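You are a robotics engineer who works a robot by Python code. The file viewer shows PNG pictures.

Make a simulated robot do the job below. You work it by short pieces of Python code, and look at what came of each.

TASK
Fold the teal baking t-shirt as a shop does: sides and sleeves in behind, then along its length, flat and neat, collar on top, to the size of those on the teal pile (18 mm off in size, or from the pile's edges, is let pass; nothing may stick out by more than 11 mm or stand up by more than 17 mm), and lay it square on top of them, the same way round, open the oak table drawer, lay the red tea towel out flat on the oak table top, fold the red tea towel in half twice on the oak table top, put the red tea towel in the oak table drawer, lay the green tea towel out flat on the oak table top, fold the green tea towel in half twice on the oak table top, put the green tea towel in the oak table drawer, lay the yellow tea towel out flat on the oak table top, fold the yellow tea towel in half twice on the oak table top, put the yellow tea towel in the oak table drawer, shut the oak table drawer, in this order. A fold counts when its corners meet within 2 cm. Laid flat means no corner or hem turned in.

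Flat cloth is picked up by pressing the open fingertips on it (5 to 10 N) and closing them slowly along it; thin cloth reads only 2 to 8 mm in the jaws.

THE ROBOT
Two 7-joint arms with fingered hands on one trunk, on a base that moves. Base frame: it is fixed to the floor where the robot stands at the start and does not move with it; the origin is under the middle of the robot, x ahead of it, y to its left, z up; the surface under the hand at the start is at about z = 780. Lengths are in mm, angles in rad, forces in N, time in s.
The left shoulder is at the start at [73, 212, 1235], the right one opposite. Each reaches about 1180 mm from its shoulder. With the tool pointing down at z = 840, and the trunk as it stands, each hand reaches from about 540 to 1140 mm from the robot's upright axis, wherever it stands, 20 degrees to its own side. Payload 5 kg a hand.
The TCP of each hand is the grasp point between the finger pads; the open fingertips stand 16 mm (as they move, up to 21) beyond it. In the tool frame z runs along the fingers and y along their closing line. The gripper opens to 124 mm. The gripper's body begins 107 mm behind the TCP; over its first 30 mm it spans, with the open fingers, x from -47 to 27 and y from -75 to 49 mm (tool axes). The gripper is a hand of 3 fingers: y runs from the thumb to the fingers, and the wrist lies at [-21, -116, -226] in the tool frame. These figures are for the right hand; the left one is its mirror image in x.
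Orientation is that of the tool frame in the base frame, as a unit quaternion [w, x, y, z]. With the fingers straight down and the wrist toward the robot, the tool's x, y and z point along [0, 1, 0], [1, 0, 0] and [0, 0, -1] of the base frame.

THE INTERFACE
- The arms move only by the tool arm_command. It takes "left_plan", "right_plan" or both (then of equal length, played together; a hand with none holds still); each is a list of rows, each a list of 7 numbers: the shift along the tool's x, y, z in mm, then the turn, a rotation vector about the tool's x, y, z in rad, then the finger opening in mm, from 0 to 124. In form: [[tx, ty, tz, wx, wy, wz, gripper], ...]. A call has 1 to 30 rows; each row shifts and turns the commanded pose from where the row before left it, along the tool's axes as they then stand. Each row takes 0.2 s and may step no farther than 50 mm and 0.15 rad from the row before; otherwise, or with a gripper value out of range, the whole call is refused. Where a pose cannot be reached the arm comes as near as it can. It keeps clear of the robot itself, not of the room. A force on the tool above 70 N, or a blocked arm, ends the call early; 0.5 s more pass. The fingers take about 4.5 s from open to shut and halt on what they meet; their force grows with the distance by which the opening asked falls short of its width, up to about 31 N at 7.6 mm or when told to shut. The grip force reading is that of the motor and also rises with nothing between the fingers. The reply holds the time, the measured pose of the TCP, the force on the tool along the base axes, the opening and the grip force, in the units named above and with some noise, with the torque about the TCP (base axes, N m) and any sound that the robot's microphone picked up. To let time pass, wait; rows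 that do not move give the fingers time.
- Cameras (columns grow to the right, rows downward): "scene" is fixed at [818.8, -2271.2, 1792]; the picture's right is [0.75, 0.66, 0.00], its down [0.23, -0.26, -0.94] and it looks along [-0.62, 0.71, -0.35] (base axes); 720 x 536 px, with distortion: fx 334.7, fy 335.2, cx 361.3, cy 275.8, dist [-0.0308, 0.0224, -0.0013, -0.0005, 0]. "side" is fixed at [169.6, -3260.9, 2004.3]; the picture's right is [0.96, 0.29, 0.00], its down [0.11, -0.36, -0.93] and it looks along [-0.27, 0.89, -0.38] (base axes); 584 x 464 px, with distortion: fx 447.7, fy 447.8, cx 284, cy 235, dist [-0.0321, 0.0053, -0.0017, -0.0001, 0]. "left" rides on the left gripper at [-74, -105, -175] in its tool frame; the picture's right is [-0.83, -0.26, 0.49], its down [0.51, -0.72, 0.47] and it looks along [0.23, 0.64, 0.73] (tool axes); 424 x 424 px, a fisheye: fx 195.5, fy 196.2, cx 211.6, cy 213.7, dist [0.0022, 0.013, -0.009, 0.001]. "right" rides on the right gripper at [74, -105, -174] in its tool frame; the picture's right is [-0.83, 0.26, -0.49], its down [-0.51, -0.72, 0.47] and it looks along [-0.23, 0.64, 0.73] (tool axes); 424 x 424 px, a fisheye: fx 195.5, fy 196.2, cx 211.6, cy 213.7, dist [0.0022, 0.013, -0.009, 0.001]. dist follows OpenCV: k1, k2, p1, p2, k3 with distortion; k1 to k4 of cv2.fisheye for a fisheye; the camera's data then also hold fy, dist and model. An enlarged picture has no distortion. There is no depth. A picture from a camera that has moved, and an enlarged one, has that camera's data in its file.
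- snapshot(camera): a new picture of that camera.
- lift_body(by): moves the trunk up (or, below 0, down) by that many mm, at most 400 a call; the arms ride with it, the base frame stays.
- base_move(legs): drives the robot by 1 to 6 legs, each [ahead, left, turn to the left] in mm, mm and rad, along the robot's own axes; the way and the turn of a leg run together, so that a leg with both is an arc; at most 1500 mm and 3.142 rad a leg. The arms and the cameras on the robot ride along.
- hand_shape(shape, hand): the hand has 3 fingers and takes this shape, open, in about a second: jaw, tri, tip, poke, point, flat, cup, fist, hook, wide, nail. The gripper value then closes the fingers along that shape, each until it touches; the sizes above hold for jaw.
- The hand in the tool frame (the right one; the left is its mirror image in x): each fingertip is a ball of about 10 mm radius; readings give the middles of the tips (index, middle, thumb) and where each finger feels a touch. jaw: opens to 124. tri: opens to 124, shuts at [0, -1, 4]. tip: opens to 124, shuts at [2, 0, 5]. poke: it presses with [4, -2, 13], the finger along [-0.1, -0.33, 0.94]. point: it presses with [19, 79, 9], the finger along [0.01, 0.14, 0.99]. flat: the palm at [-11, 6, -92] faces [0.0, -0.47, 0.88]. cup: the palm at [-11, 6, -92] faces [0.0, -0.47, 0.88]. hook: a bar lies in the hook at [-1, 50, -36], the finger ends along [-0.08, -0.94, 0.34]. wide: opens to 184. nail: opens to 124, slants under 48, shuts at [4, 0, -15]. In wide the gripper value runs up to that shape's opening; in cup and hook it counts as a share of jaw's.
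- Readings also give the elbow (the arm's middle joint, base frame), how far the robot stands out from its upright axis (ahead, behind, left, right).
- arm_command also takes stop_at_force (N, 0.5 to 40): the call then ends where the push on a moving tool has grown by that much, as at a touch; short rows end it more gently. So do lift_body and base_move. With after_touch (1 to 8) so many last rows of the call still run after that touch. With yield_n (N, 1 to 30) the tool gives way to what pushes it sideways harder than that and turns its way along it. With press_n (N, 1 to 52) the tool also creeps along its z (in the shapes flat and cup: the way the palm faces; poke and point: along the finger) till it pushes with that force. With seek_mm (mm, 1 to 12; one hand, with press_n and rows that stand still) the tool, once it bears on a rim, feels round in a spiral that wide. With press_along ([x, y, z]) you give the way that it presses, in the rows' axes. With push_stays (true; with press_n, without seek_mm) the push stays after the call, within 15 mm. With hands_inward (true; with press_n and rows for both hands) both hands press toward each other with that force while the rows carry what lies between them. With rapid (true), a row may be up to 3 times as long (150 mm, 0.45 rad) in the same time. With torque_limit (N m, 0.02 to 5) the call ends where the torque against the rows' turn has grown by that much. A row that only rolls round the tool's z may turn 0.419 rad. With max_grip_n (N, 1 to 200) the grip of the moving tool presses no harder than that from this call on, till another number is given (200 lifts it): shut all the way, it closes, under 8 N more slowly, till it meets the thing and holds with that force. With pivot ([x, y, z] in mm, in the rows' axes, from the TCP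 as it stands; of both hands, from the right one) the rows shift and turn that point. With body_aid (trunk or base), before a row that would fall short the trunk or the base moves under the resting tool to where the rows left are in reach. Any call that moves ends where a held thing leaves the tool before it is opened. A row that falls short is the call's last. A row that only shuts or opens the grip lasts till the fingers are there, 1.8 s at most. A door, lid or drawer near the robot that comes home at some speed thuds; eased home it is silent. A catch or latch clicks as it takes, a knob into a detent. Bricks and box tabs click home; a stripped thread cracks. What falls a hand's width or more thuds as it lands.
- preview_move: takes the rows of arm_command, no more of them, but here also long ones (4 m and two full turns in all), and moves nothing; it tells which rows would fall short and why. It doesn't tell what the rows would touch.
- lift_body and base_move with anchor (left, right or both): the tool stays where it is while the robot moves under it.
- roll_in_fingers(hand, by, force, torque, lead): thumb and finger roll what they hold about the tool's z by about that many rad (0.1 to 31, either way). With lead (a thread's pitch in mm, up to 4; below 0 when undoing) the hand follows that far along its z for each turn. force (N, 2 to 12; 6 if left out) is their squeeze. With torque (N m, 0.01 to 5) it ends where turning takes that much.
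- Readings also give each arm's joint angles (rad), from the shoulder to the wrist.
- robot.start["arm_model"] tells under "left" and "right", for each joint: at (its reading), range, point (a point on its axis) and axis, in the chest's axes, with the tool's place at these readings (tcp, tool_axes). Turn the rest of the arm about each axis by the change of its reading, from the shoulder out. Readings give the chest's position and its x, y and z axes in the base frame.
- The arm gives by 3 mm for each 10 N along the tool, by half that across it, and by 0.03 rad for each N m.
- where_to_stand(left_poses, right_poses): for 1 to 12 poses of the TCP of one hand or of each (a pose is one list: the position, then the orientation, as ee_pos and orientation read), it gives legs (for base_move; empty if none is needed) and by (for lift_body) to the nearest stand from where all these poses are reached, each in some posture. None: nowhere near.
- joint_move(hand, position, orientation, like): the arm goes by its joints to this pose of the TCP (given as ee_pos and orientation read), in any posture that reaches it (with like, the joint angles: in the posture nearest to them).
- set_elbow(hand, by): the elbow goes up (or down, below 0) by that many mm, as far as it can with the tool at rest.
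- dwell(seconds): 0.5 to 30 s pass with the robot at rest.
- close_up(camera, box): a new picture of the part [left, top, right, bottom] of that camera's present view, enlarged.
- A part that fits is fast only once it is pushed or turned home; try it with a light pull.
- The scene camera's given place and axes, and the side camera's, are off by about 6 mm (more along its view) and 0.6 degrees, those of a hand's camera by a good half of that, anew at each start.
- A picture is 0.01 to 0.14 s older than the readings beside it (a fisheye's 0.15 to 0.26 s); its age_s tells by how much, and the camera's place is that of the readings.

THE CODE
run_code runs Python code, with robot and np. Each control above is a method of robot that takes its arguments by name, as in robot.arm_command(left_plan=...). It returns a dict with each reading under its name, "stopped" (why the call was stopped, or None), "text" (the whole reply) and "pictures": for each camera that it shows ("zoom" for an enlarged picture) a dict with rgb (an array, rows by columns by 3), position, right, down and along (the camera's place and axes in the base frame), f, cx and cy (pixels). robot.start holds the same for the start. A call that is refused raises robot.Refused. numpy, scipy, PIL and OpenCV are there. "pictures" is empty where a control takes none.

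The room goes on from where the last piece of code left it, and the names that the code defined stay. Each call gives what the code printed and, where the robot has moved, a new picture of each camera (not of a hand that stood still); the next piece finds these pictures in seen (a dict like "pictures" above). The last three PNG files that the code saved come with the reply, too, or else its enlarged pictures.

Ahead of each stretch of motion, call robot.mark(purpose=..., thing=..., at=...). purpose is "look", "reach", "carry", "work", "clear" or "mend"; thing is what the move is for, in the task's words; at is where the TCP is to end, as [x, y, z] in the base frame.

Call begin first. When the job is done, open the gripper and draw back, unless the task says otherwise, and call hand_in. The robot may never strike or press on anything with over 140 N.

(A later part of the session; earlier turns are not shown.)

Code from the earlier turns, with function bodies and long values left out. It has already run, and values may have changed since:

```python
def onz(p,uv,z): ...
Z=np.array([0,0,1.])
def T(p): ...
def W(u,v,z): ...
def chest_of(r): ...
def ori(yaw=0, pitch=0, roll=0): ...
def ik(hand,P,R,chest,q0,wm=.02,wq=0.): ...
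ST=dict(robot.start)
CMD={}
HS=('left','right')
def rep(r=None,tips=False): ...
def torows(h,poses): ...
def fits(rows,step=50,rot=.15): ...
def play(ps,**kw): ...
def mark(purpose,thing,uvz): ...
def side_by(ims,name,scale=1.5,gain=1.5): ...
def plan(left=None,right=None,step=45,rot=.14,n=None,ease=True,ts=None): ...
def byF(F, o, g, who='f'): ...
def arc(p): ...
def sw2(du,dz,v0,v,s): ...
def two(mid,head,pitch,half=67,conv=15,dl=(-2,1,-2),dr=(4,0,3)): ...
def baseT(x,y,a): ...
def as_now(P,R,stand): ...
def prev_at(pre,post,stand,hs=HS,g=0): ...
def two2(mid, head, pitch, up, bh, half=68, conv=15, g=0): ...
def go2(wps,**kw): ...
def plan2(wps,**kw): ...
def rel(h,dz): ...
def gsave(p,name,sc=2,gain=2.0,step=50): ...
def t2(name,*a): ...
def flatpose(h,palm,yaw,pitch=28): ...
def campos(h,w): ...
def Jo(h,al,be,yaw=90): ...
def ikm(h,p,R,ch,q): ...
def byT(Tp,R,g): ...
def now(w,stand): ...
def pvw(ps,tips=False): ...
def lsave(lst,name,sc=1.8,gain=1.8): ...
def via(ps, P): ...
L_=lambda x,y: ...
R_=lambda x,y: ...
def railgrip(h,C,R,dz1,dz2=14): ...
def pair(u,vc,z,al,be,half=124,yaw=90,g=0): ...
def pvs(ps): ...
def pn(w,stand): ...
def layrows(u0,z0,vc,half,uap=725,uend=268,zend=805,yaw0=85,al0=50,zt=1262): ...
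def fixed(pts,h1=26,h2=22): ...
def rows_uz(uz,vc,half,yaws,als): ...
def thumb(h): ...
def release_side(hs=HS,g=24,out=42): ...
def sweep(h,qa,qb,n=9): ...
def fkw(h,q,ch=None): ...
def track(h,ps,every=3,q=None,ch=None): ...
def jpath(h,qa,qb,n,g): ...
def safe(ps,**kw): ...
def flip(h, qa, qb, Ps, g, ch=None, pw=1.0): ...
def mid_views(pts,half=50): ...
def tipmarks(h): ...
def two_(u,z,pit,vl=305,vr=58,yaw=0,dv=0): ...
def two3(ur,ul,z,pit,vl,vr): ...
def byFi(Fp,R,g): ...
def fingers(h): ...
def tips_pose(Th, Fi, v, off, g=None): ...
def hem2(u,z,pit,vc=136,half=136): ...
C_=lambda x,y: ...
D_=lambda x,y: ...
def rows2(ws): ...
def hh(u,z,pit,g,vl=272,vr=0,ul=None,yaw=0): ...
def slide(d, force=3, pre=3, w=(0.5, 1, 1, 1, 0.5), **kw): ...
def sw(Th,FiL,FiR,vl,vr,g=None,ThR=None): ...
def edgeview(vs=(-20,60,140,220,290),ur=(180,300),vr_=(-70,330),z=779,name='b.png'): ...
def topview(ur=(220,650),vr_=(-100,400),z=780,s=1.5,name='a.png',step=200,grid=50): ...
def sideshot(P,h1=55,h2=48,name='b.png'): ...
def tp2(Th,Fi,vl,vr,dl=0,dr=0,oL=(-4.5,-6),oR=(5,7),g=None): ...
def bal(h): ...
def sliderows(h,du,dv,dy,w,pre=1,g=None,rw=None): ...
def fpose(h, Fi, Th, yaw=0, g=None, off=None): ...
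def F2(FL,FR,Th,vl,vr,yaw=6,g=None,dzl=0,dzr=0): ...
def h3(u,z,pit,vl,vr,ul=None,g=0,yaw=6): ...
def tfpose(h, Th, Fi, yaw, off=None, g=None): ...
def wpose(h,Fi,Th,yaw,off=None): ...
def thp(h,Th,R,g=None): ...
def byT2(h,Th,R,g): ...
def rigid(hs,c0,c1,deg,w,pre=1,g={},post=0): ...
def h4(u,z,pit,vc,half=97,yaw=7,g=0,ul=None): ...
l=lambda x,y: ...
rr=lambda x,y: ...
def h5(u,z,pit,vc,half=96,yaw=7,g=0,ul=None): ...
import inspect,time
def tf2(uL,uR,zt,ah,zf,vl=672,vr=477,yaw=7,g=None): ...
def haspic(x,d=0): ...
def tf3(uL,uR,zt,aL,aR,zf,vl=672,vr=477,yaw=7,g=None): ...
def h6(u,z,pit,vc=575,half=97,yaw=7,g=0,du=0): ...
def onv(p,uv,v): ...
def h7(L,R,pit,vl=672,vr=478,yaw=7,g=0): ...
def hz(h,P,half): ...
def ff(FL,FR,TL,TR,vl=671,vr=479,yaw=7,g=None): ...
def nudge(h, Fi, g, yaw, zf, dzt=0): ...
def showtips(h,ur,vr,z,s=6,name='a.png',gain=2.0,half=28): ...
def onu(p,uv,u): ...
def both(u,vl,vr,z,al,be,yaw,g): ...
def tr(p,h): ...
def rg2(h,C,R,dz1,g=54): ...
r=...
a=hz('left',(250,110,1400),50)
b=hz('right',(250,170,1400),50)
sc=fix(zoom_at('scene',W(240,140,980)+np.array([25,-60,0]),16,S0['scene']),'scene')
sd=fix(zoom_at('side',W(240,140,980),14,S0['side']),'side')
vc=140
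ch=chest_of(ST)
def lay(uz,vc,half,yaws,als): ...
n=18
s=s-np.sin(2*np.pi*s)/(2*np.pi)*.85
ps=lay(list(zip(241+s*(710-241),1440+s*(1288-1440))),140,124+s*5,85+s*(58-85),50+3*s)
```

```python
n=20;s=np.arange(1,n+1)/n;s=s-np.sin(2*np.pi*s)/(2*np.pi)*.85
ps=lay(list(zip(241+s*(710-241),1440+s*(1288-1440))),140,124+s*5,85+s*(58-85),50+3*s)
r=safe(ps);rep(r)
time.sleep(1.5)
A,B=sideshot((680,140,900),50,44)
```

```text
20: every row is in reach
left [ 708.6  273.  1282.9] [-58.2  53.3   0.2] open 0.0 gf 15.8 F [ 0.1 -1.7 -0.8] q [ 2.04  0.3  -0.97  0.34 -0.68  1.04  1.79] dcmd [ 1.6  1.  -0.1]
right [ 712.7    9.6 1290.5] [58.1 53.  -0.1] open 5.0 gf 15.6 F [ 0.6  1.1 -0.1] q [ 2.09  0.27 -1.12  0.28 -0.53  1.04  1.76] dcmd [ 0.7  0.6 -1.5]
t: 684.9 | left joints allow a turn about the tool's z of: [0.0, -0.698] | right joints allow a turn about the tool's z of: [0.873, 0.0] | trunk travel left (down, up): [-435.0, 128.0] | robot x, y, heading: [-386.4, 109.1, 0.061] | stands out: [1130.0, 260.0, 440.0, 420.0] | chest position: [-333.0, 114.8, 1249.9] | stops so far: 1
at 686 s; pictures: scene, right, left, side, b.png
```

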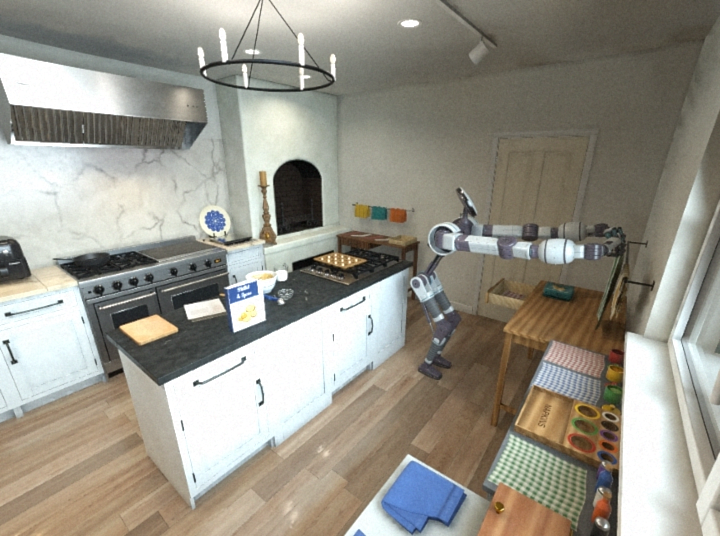

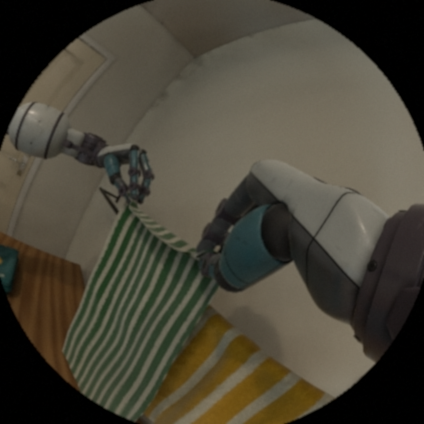

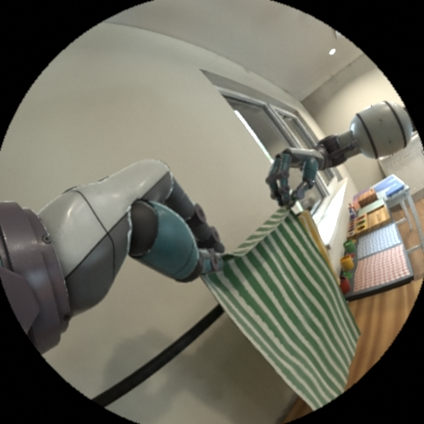

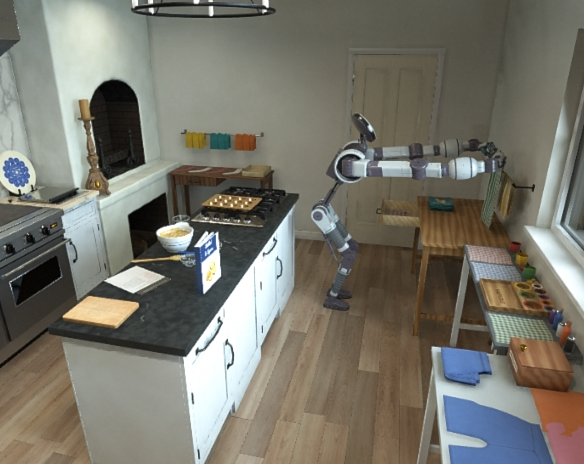

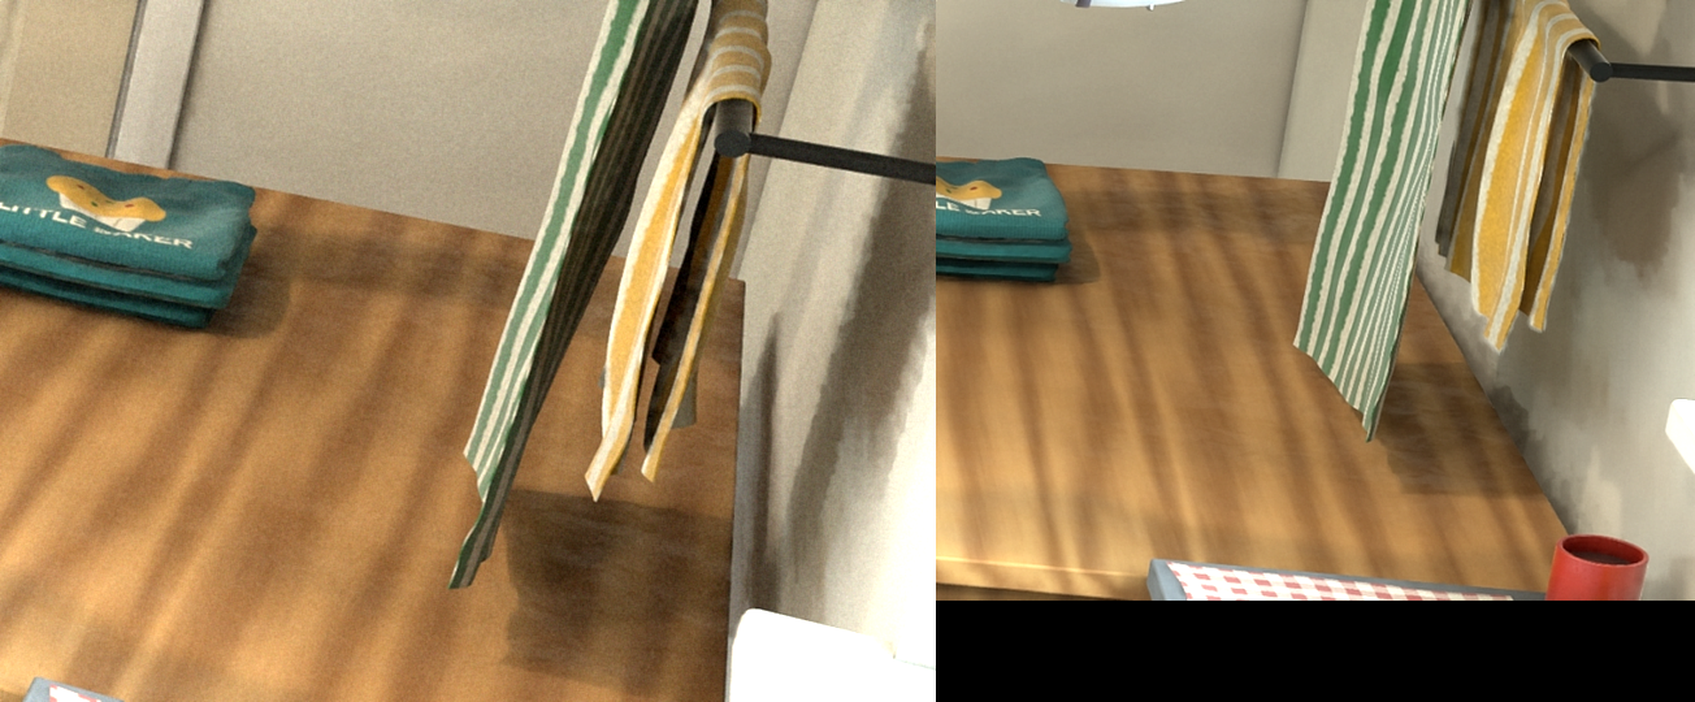

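```python
def tAB(name,a,b): t2(name,(A,(a[0]/1.3,a[1]/1.3)),(B,((b[0]-936)/1.3,b[1]/1.3)))
tAB('R',(449,588),(1367,441));tAB('L',(464,455),(1294,345))
for v in(-10,0): print(onv(A,(449/1.3,588/1.3),v).round(),onv(B,((1367-936)/1.3,441/1.3),v).round())
for v in(285,295): print(onv(A,(464/1.3,455/1.3),v).round(),onv(B,((1294-936)/1.3,345/1.3),v).round())
print(onv(B,((1340-936)/1.3,392/1.3),140).round(),onv(A,(490/1.3,558/1.3),70).round())
```

```text
R [700.8 -32.7 821.3] [0.3, 0.3]
L [691.9 271.4 797.4] [0.0, 0.0]
[701. -10. 812.] [706. -10. 813.]
[701.   0. 808.] [708.   0. 809.]
[692. 285. 792.] [695. 285. 793.]
[692. 295. 788.] [697. 295. 789.]
[710. 140. 802.] [719.  70. 806.]
at 686 s; pictures: none, as the robot has not moved
```

```python
uz=[(709,1281),(706,1273),(700,1267),(691,1262),(680,1257),(667,1252),(653,1246),(639,1239),(627,1232),(620,1227)]
ps=lay(uz,140,128,np.linspace(58,66,10),np.linspace(53,49,10))
ps['right']=[(p-Z*min(8,2*(i+1)),R,g) for i,(p,R,g) in enumerate(ps['right'])]
mark('work','green tea towel',(212,270,790))
r=safe(ps);rep(r)
A,B=sideshot((660,140,830),36,32)
```

```text
10: every row is in reach
left [ 618.6  272.4 1221.4] [-65.9  49.1   0. ] open 0.0 gf 15.7 F [ 0.4 -0.3 -0.9] q [ 1.87  0.56 -1.01  0.89 -0.69  0.96  1.93] dcmd [ 1.6  1.4 -0.6]
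right [ 622.9    9.9 1222.6] [65.7 49.1  0.3] open 5.0 gf 16.2 F [ 0.4 -0.  -0.1] q [ 1.92  0.56 -1.16  0.88 -0.55  0.92  1.88] dcmd [ 0.9 -0.1 -0.4]
t: 688.4 | left joints allow a turn about the tool's z of: [0.524, -0.698] | right joints allow a turn about the tool's z of: [1.222, -0.524] | trunk travel left (down, up): [-435.0, 128.0] | robot x, y, heading: [-386.4, 109.1, 0.061] | stands out: [1040.0, 260.0, 530.0, 530.0] | chest position: [-333.1, 114.8, 1249.9] | stops so far: 1
at 688 s; pictures: scene, right, left, side, b.png
```

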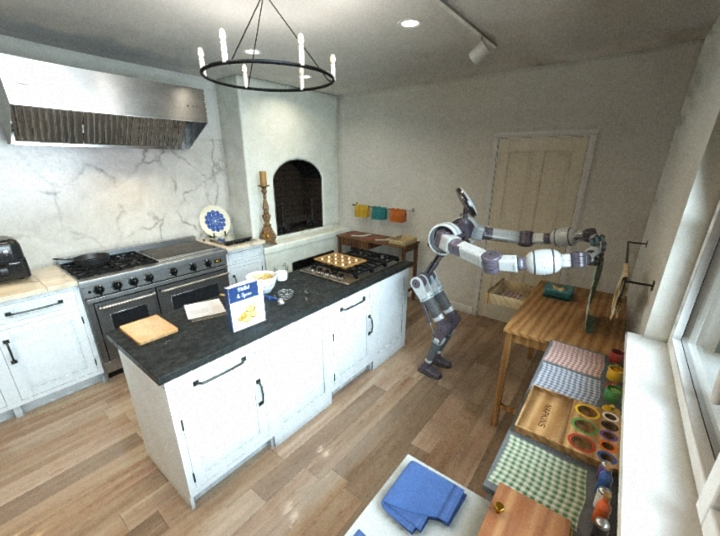

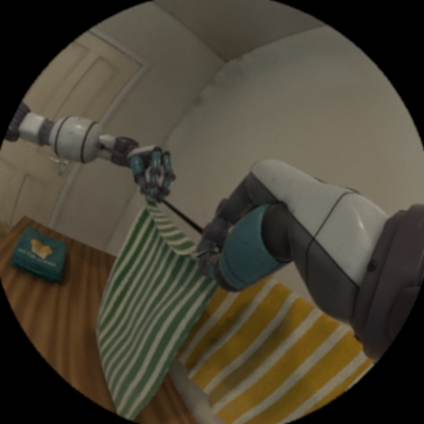

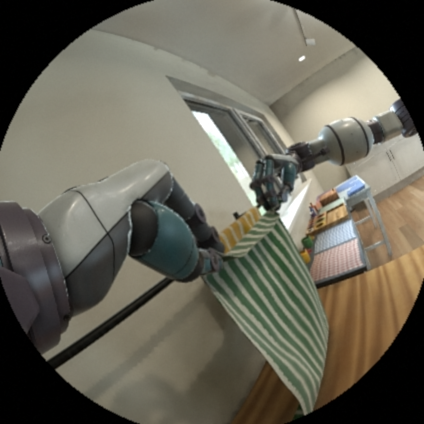

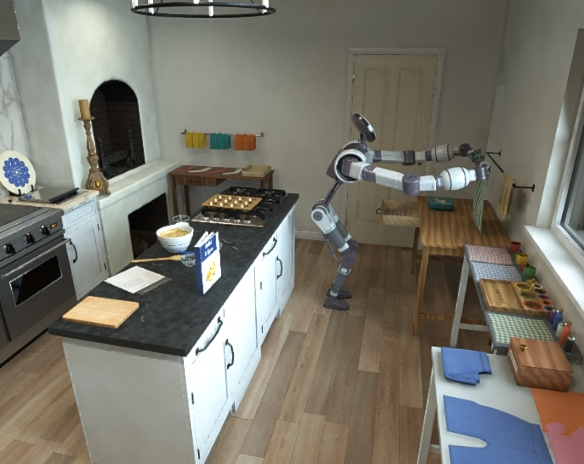

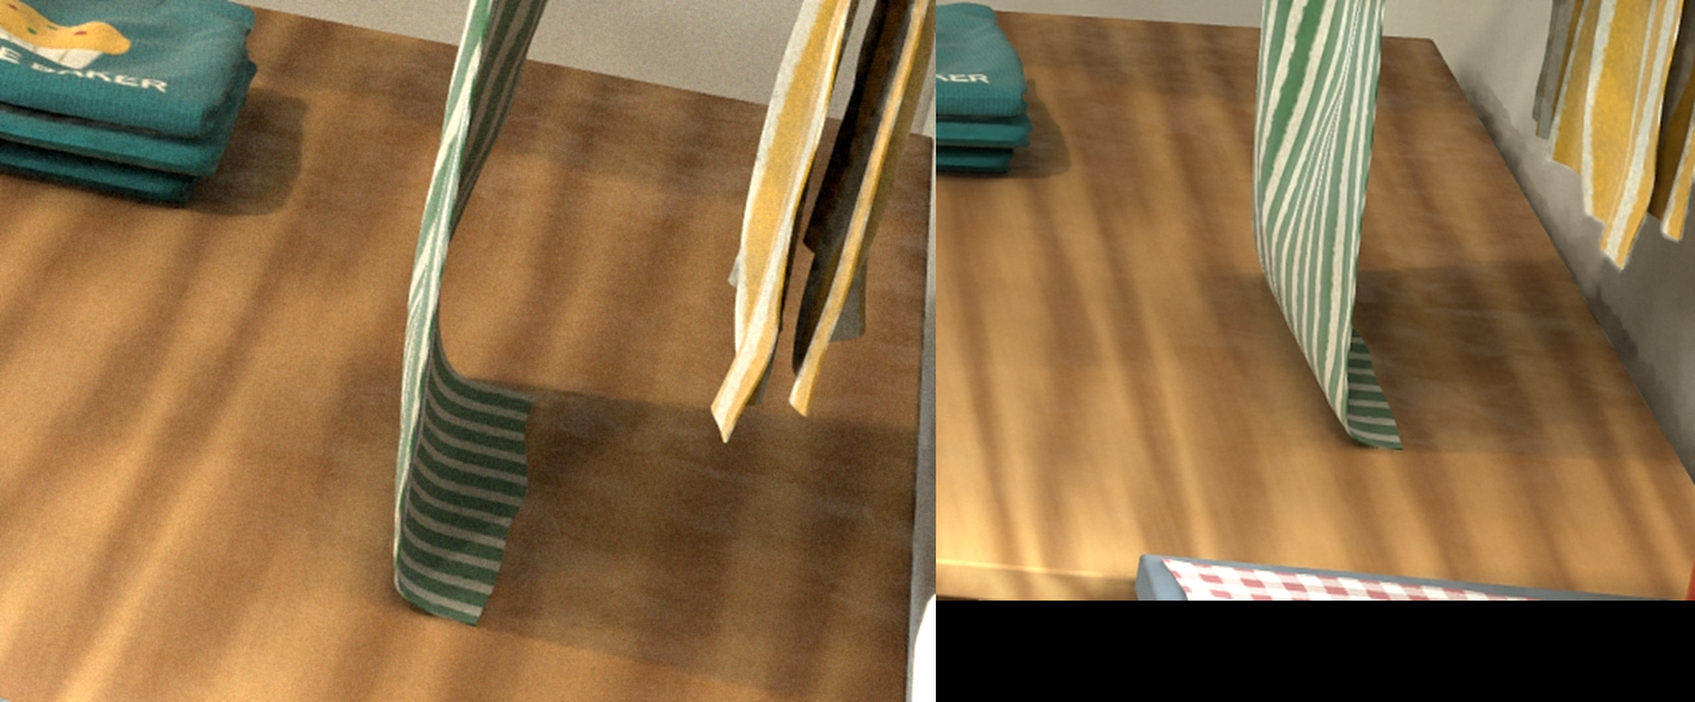

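```python
print(T(onz(A,(531/1.3,400/1.3),779)).round(),T(onz(A,(478/1.3,624/1.3),779)).round(),T(onz(B,((1402-936)/1.3,449/1.3),779)).round())
w=np.array([.5]+[1]*13+[.8,.5,.25]);s=np.cumsum(w)/w.sum()
uz=list(zip(620+s*(206-620),1227+s*(795-1227)))
ps=lay(uz,140,128.5,66+s*(84-66),49+s*(35-49))
ps['right']=[(p-Z*8*(1-x),R,g) for x,(p,R,g) in zip(s,ps['right'])]
qe={h:track(h,ps[h],3) for h in HS}
print(pvs(ps));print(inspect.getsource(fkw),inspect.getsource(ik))
```

```text
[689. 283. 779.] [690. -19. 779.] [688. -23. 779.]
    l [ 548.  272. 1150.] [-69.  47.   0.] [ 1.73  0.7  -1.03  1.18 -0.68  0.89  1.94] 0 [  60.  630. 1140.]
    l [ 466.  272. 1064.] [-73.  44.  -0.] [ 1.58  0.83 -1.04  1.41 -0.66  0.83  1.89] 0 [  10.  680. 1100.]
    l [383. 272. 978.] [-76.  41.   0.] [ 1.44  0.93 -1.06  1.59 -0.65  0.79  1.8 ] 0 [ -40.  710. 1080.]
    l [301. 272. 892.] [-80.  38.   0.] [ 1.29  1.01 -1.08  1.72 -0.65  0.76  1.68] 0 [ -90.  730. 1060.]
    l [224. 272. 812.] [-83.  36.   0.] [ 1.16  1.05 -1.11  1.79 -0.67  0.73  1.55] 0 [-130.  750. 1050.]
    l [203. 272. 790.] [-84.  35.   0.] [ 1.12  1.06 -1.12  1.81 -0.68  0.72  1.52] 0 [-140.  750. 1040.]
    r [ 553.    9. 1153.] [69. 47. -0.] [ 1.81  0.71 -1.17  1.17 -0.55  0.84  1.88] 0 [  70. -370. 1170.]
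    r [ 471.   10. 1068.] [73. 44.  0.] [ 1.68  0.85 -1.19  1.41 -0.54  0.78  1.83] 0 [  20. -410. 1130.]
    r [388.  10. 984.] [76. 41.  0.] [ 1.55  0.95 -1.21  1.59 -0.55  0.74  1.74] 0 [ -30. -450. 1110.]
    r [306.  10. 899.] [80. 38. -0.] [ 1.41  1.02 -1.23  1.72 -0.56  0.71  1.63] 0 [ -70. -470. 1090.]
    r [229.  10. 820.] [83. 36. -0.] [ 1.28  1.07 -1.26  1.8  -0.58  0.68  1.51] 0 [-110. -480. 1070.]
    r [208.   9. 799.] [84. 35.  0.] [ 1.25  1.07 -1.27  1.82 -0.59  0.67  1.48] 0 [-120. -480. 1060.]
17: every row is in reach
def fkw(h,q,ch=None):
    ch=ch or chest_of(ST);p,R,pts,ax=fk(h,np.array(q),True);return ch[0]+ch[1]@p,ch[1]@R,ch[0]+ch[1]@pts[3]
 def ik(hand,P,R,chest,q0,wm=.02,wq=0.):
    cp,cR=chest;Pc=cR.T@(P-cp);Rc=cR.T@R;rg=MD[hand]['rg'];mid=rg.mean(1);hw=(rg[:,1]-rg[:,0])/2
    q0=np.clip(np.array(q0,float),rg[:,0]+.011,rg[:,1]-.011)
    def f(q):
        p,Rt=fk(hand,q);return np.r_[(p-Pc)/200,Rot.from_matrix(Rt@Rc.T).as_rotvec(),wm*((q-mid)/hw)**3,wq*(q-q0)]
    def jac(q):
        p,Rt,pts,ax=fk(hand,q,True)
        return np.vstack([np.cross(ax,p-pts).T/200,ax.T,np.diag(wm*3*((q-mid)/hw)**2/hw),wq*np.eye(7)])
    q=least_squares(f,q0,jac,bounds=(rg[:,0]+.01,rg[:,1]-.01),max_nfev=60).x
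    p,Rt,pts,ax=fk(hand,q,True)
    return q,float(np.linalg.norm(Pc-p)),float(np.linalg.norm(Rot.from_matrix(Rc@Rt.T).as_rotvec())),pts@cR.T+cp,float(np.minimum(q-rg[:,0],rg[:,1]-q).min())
at 689 s; pictures: scene, side
```

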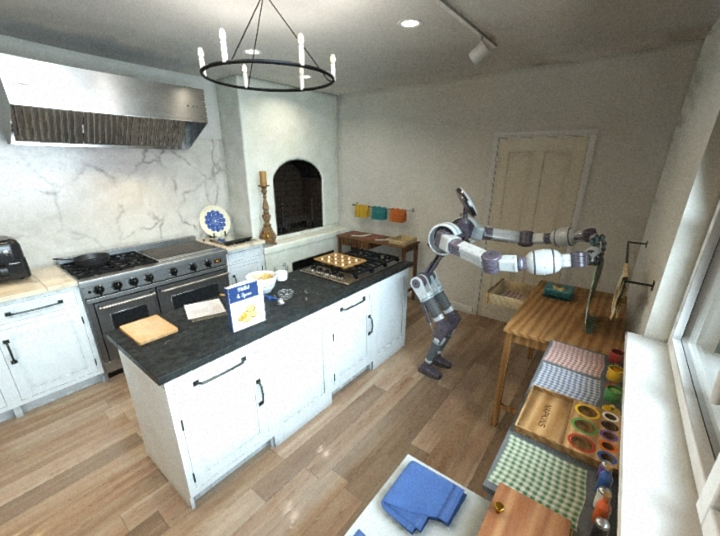

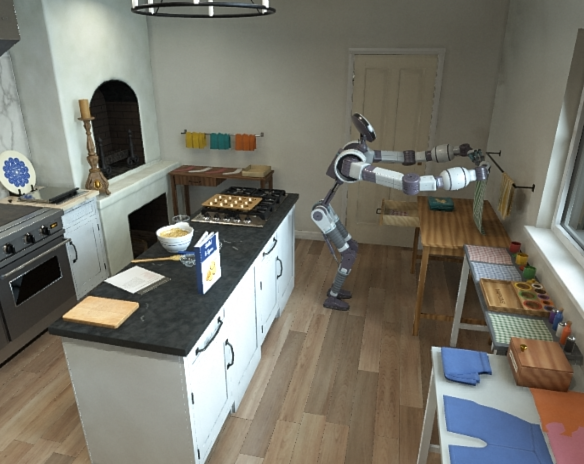

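```python
r=safe(ps);rep(r)
FX=topview((150,750),(-80,360),779,1.5,'a.png')
A,B=sideshot((330,140,800),45,40)
```

```text
17: every row is in reach
left [204.2 271.5 790.2] [-83.8  35.2   0.4] open 0.0 gf 16.3 F [-0.  -0.5  0.5] q [ 1.09  1.05 -1.08  1.8  -0.7   0.73  1.53] dcmd [1.2 0.  0.2]
right [207.9  10.4 798.9] [84.  35.2 -0. ] open 5.0 gf 16.2 F [ 0.6 -0.2  0.2] q [ 1.25  1.07 -1.27  1.82 -0.59  0.67  1.48] dcmd [-0.1  0.9 -0.1]
t: 693.2 | left joints allow a turn about the tool's z of: [6.283, -3.316] | right joints allow a turn about the tool's z of: [3.316, -6.283] | trunk travel left (down, up): [-435.0, 128.0] | robot x, y, heading: [-386.4, 109.1, 0.061] | stands out: [640.0, 260.0, 700.0, 700.0] | chest position: [-333.5, 114.9, 1250.2] | stops so far: 1
at 693 s; pictures: scene, right, left, side, a.png, b.png
```

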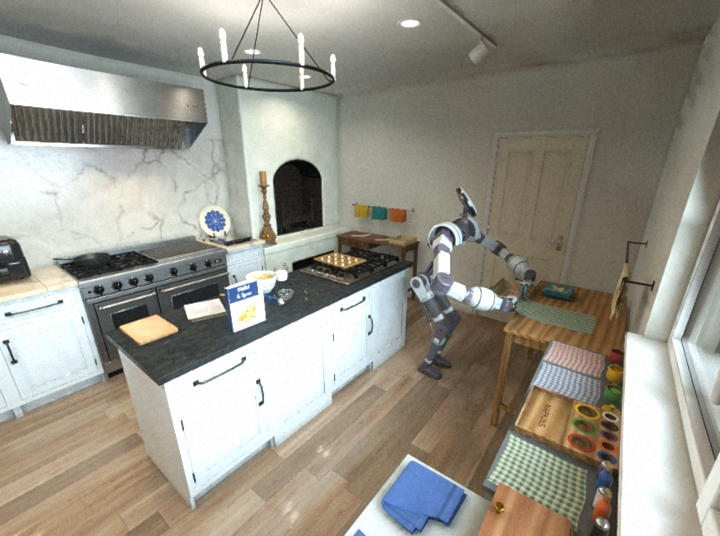

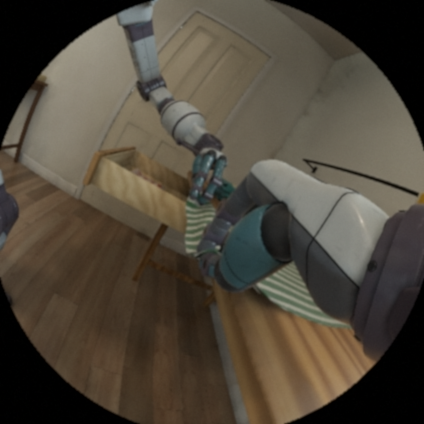

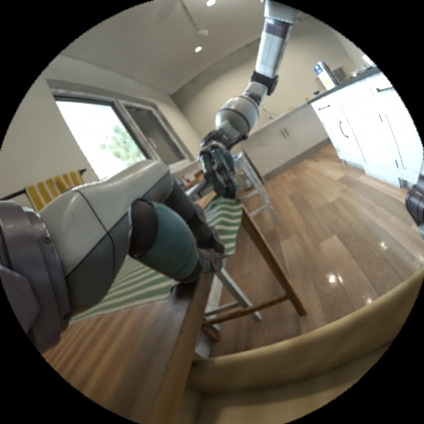

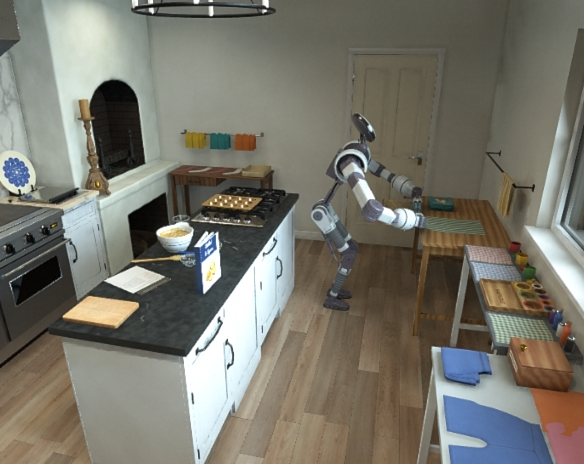

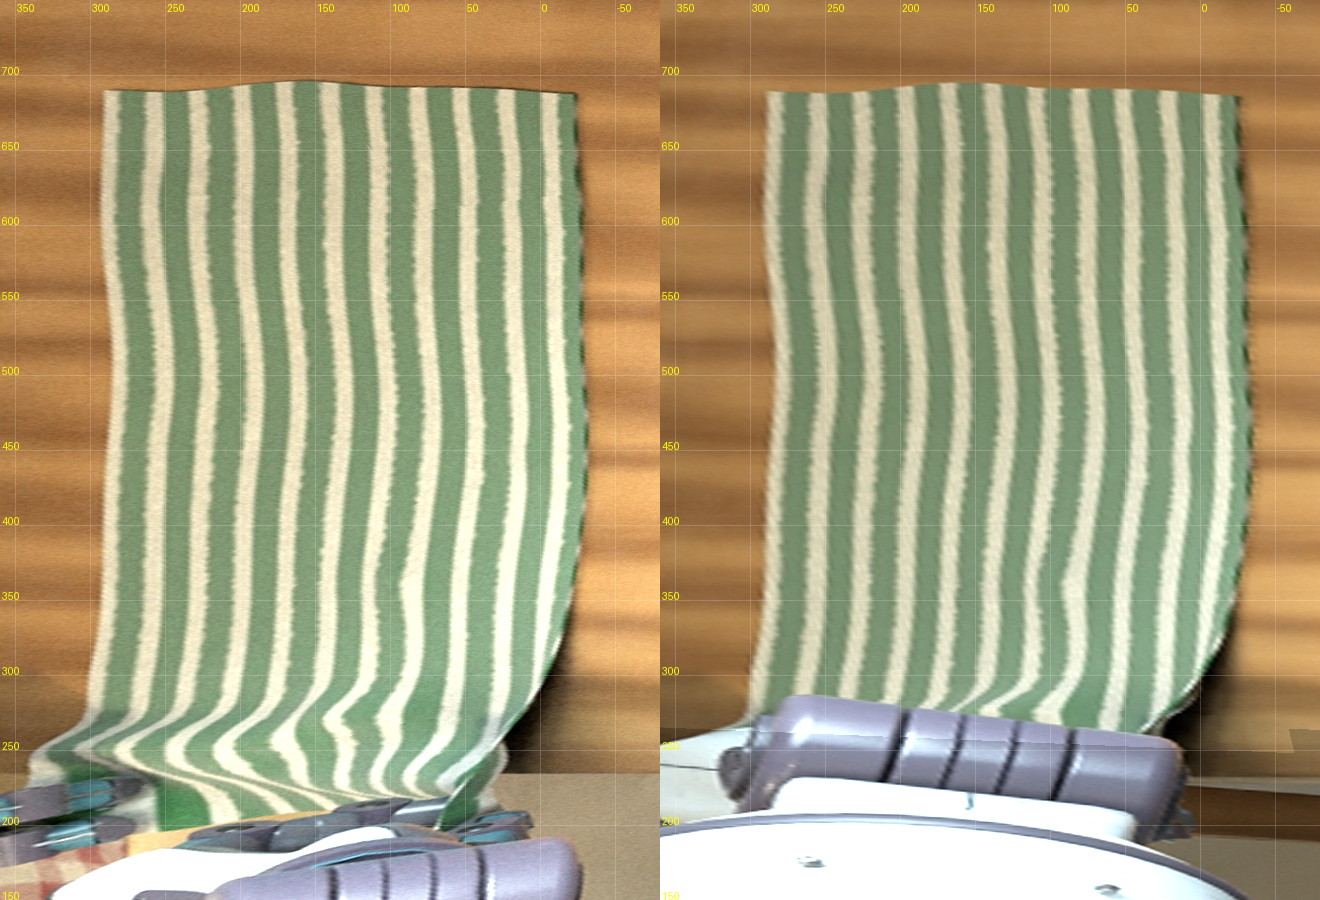

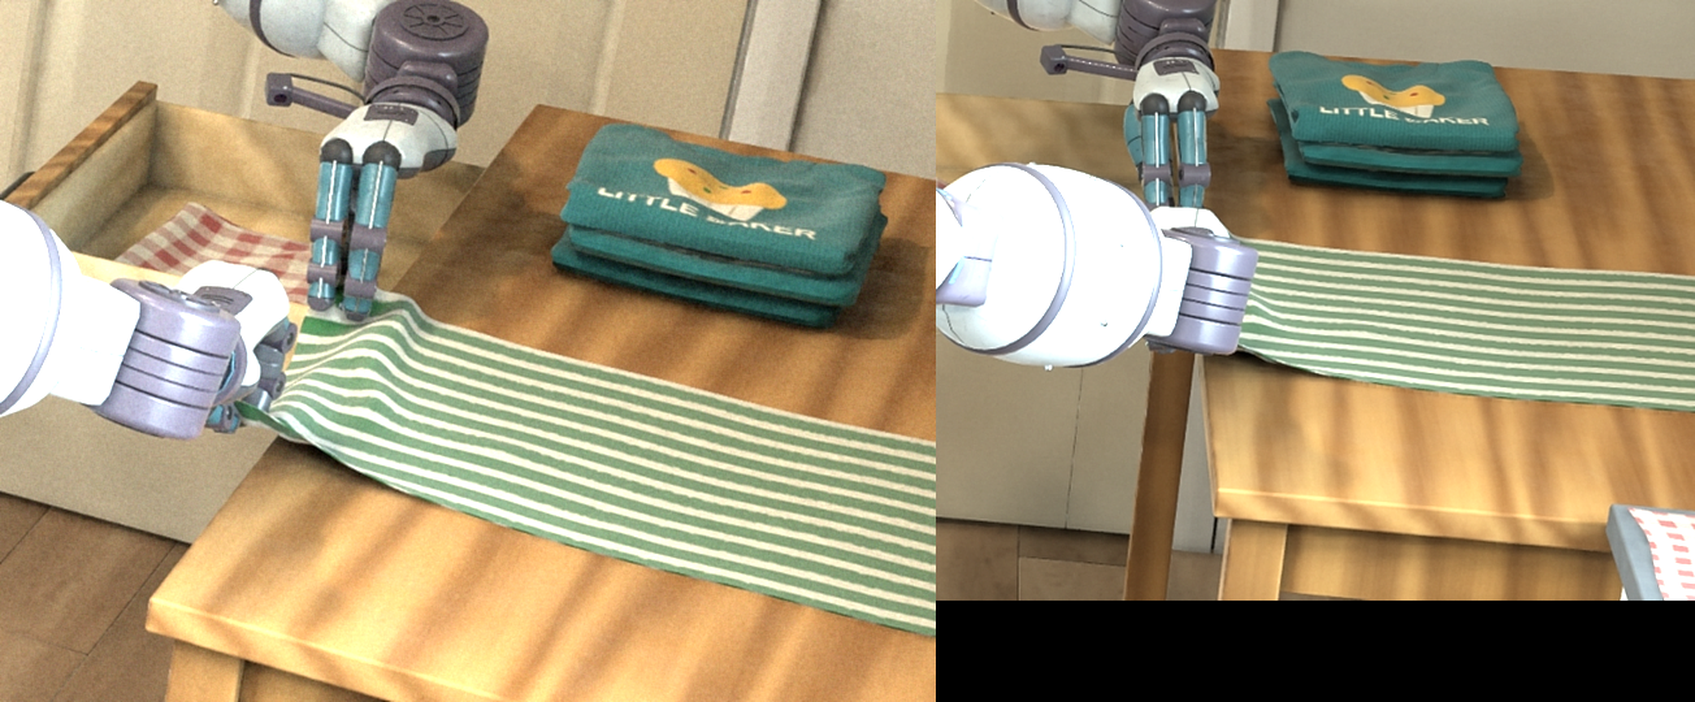

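```python
ch=chest_of(ST)
def relplan(back=10,out=46,g=24):
    w={}
    for h in HS:
        s=1 if h=='left' else -1;R=CMD[h][1];t=thumb(h)
        w[h]=[byT(t+[-back,0,0],R,0),byT(t+[-back,2*s,-1],R,g),byT(t+[-back,s*out,0],R,g)]
    return w
w=relplan();psr=plan(left=w['left'],right=w['right'],n=9,ts=[0,.15,.6,1])
END={'left':((545,243,800),ori(0,0,0)),'right':((555,17,809),ori(0,0,0))}
out={}
for h in HS:
    qa=track(h,psr[h],20)
    qb=ikm(h,END[h][0],END[h][1],ch,np.array([1.7,.7,-1.5,1.5,.6,-1.0,1.1]))[0];print(h,qa.round(2),qb.round(2))
    p0=T(psr[h][-1][0]);p1=np.array(END[h][0],float);n=20;s=np.arange(1,n+1)/n;e=s*s*(3-2*s)
    Ps=[p0+(p1-p0)*x+np.array([0,0,125*np.sin(np.pi*y)**.9]) for x,y in zip(e,s)]
    fl=flip(h,qa,qb,Ps,50,ch,3.);out[h]=[(W(*P),R,24+(50-24)*x) for (P,R,g),x in zip(fl,s)]
    track(h,out[h],2,q=qa)
full={h:psr[h]+out[h] for h in HS};print(pvs(full),[fits(torows(h,full[h]),49,.149) for h in HS])
```

```text
l [195. 308. 796.] [-84.  35.   0.] [ 1.06  1.11 -1.05  1.8  -0.65  0.78  1.49] 0 [-160.  760. 1050.]
left [ 1.06  1.11 -1.05  1.8  -0.65  0.78  1.49] [ 1.56  0.49 -1.23  1.31  0.66 -1.1   0.87]
    l [205. 306. 840.] [-78.  38.   3.] [ 1.02  1.18 -0.99  1.92 -0.58  0.61  1.48] 0 [-180.  780. 1070.]
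    l [231. 301. 874.] [-70.  41.   4.] [ 0.99  1.2  -0.94  1.98 -0.54  0.43  1.49] 0 [-190.  780. 1080.]
    l [271. 294. 900.] [-60.  43.   4.] [ 1.03  1.18 -0.96  2.01 -0.53  0.24  1.55] 0 [-180.  780. 1070.]
    l [318. 285. 917.] [-50.  44.   2.] [ 1.19  1.15 -1.1   2.01 -0.51  0.03  1.62] 0 [-150.  770. 1080.]
    l [370. 275. 923.] [-39.  43.  -2.] [ 1.4   1.09 -1.3   1.97 -0.37 -0.17  1.6 ] 0 [-100.  750. 1100.]
    l [422. 266. 918.] [-28.  39.  -5.] [ 1.56  1.   -1.45  1.9  -0.17 -0.35  1.54] 0 [ -50.  730. 1110.]
    l [469. 257. 902.] [-19.  33.  -6.] [ 1.68  0.9  -1.55  1.8   0.06 -0.5   1.46] 0 [  -0.  700. 1120.]
    l [509. 250. 877.] [-12.  24.  -6.] [ 1.77  0.78 -1.63  1.68  0.31 -0.64  1.37] 0 [  40.  660. 1140.]
    l [535. 245. 843.] [-6. 13. -4.] [ 1.82  0.65 -1.67  1.52  0.59 -0.77  1.24] 0 [  80.  610. 1150.]
    l [545. 243. 800.] [-0. -0.  0.] [ 1.82  0.52 -1.68  1.31  0.85 -0.93  1.08] 0 [ 110.  550. 1140.]
    r [199. -26. 809.] [84. 35. -0.] [ 1.22  1.14 -1.24  1.83 -0.56  0.72  1.45] 0 [-140. -500. 1080.]
right [ 1.22  1.14 -1.24  1.83 -0.56  0.72  1.45] [ 1.57  0.5  -1.23  1.29  0.68 -1.09  0.85]
    r [209. -24. 853.] [77. 38. -3.] [ 1.18  1.2  -1.17  1.94 -0.48  0.55  1.43] 0 [-160. -510. 1100.]
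    r [236. -21. 887.] [69. 40. -4.] [ 1.16  1.22 -1.12  2.01 -0.43  0.37  1.43] 0 [-170. -520. 1100.]
    r [276. -16. 912.] [61. 42. -5.] [ 1.2   1.2  -1.12  2.03 -0.42  0.19  1.48] 0 [-160. -510. 1100.]
    r [324. -10. 929.] [51. 43. -3.] [ 1.33  1.16 -1.24  2.02 -0.38 -0.01  1.53] 0 [-130. -500. 1110.]
    r [377.  -4. 934.] [40. 42. -0.] [ 1.5   1.1  -1.39  1.98 -0.26 -0.2   1.51] 0 [ -90. -490. 1120.]
    r [430.   2. 928.] [30. 38.  2.] [ 1.63  1.   -1.51  1.9  -0.08 -0.36  1.46] 0 [ -40. -460. 1130.]
    r [478.   8. 912.] [21. 32.  4.] [ 1.73  0.9  -1.59  1.8   0.13 -0.51  1.4 ] 0 [   0. -430. 1140.]
    r [518.  13. 886.] [13. 24.  4.] [ 1.8   0.78 -1.65  1.66  0.36 -0.64  1.32] 0 [  50. -390. 1150.]
    r [545.  16. 852.] [ 7. 13.  3.] [ 1.84  0.65 -1.69  1.5   0.63 -0.77  1.2 ] 0 [  90. -340. 1160.]
    r [555.  17. 809.] [ 0. -0.  0.] [ 1.84  0.52 -1.68  1.29  0.88 -0.92  1.06] 0 [ 120. -280. 1150.]
29: every row is in reach [True, True]
at 693 s; pictures: scene, side
```

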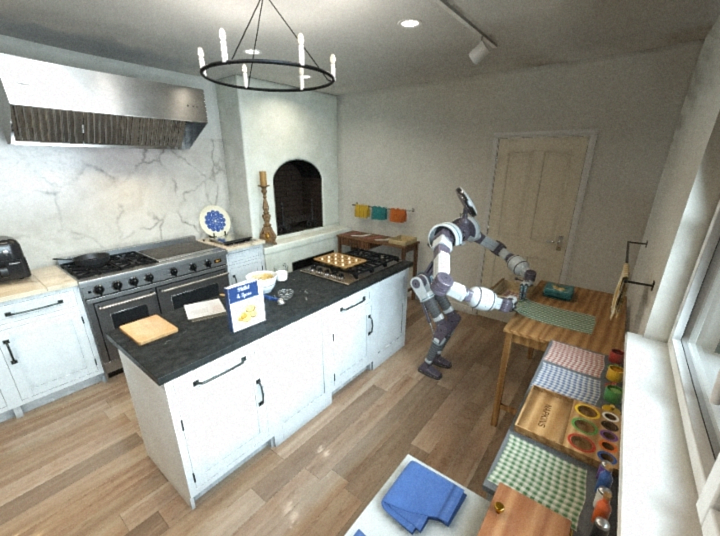

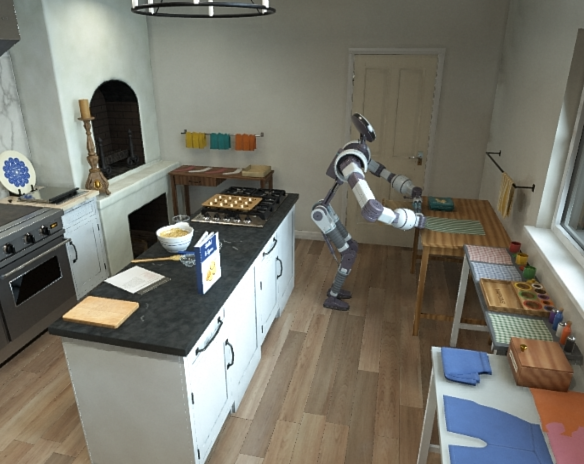

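```python
mark('clear','green tea towel',T(psr['left'][-1][0]))
r=play(psr);rep(r)
A,B=sideshot((270,140,790),32,28)
side_by([robot.snapshot(camera='left')['pictures']['left'],robot.snapshot(camera='right')['pictures']['right']],'c.png',2,1.6)
```

```text
left [195.8 308.1 794.9] [-83.8  35.1   0.2] open 23.0 gf 0.0 F [ 0.2 -0.1 -0.6] q [ 1.05  1.11 -1.04  1.8  -0.65  0.78  1.48] dcmd [ 0.9 -0.  -1.2]
right [199.2 -24.7 808.9] [84.1 35.2  0.1] open 22.6 gf 0.0 F [ 0.5 -0.4  0.2] q [ 1.23  1.13 -1.24  1.83 -0.55  0.72  1.44] dcmd [ 0.6  0.8 -0.3]
t: 696.1 | left joints allow a turn about the tool's z of: [6.283, -0.873] | right joints allow a turn about the tool's z of: [3.316, -6.283] | trunk travel left (down, up): [-435.0, 128.0] | robot x, y, heading: [-386.4, 109.1, 0.061] | stands out: [630.0, 260.0, 720.0, 720.0] | chest position: [-333.2, 114.9, 1250.1] | stops so far: 1
at 697 s; pictures: scene, right, left, side, b.png, c.png
```

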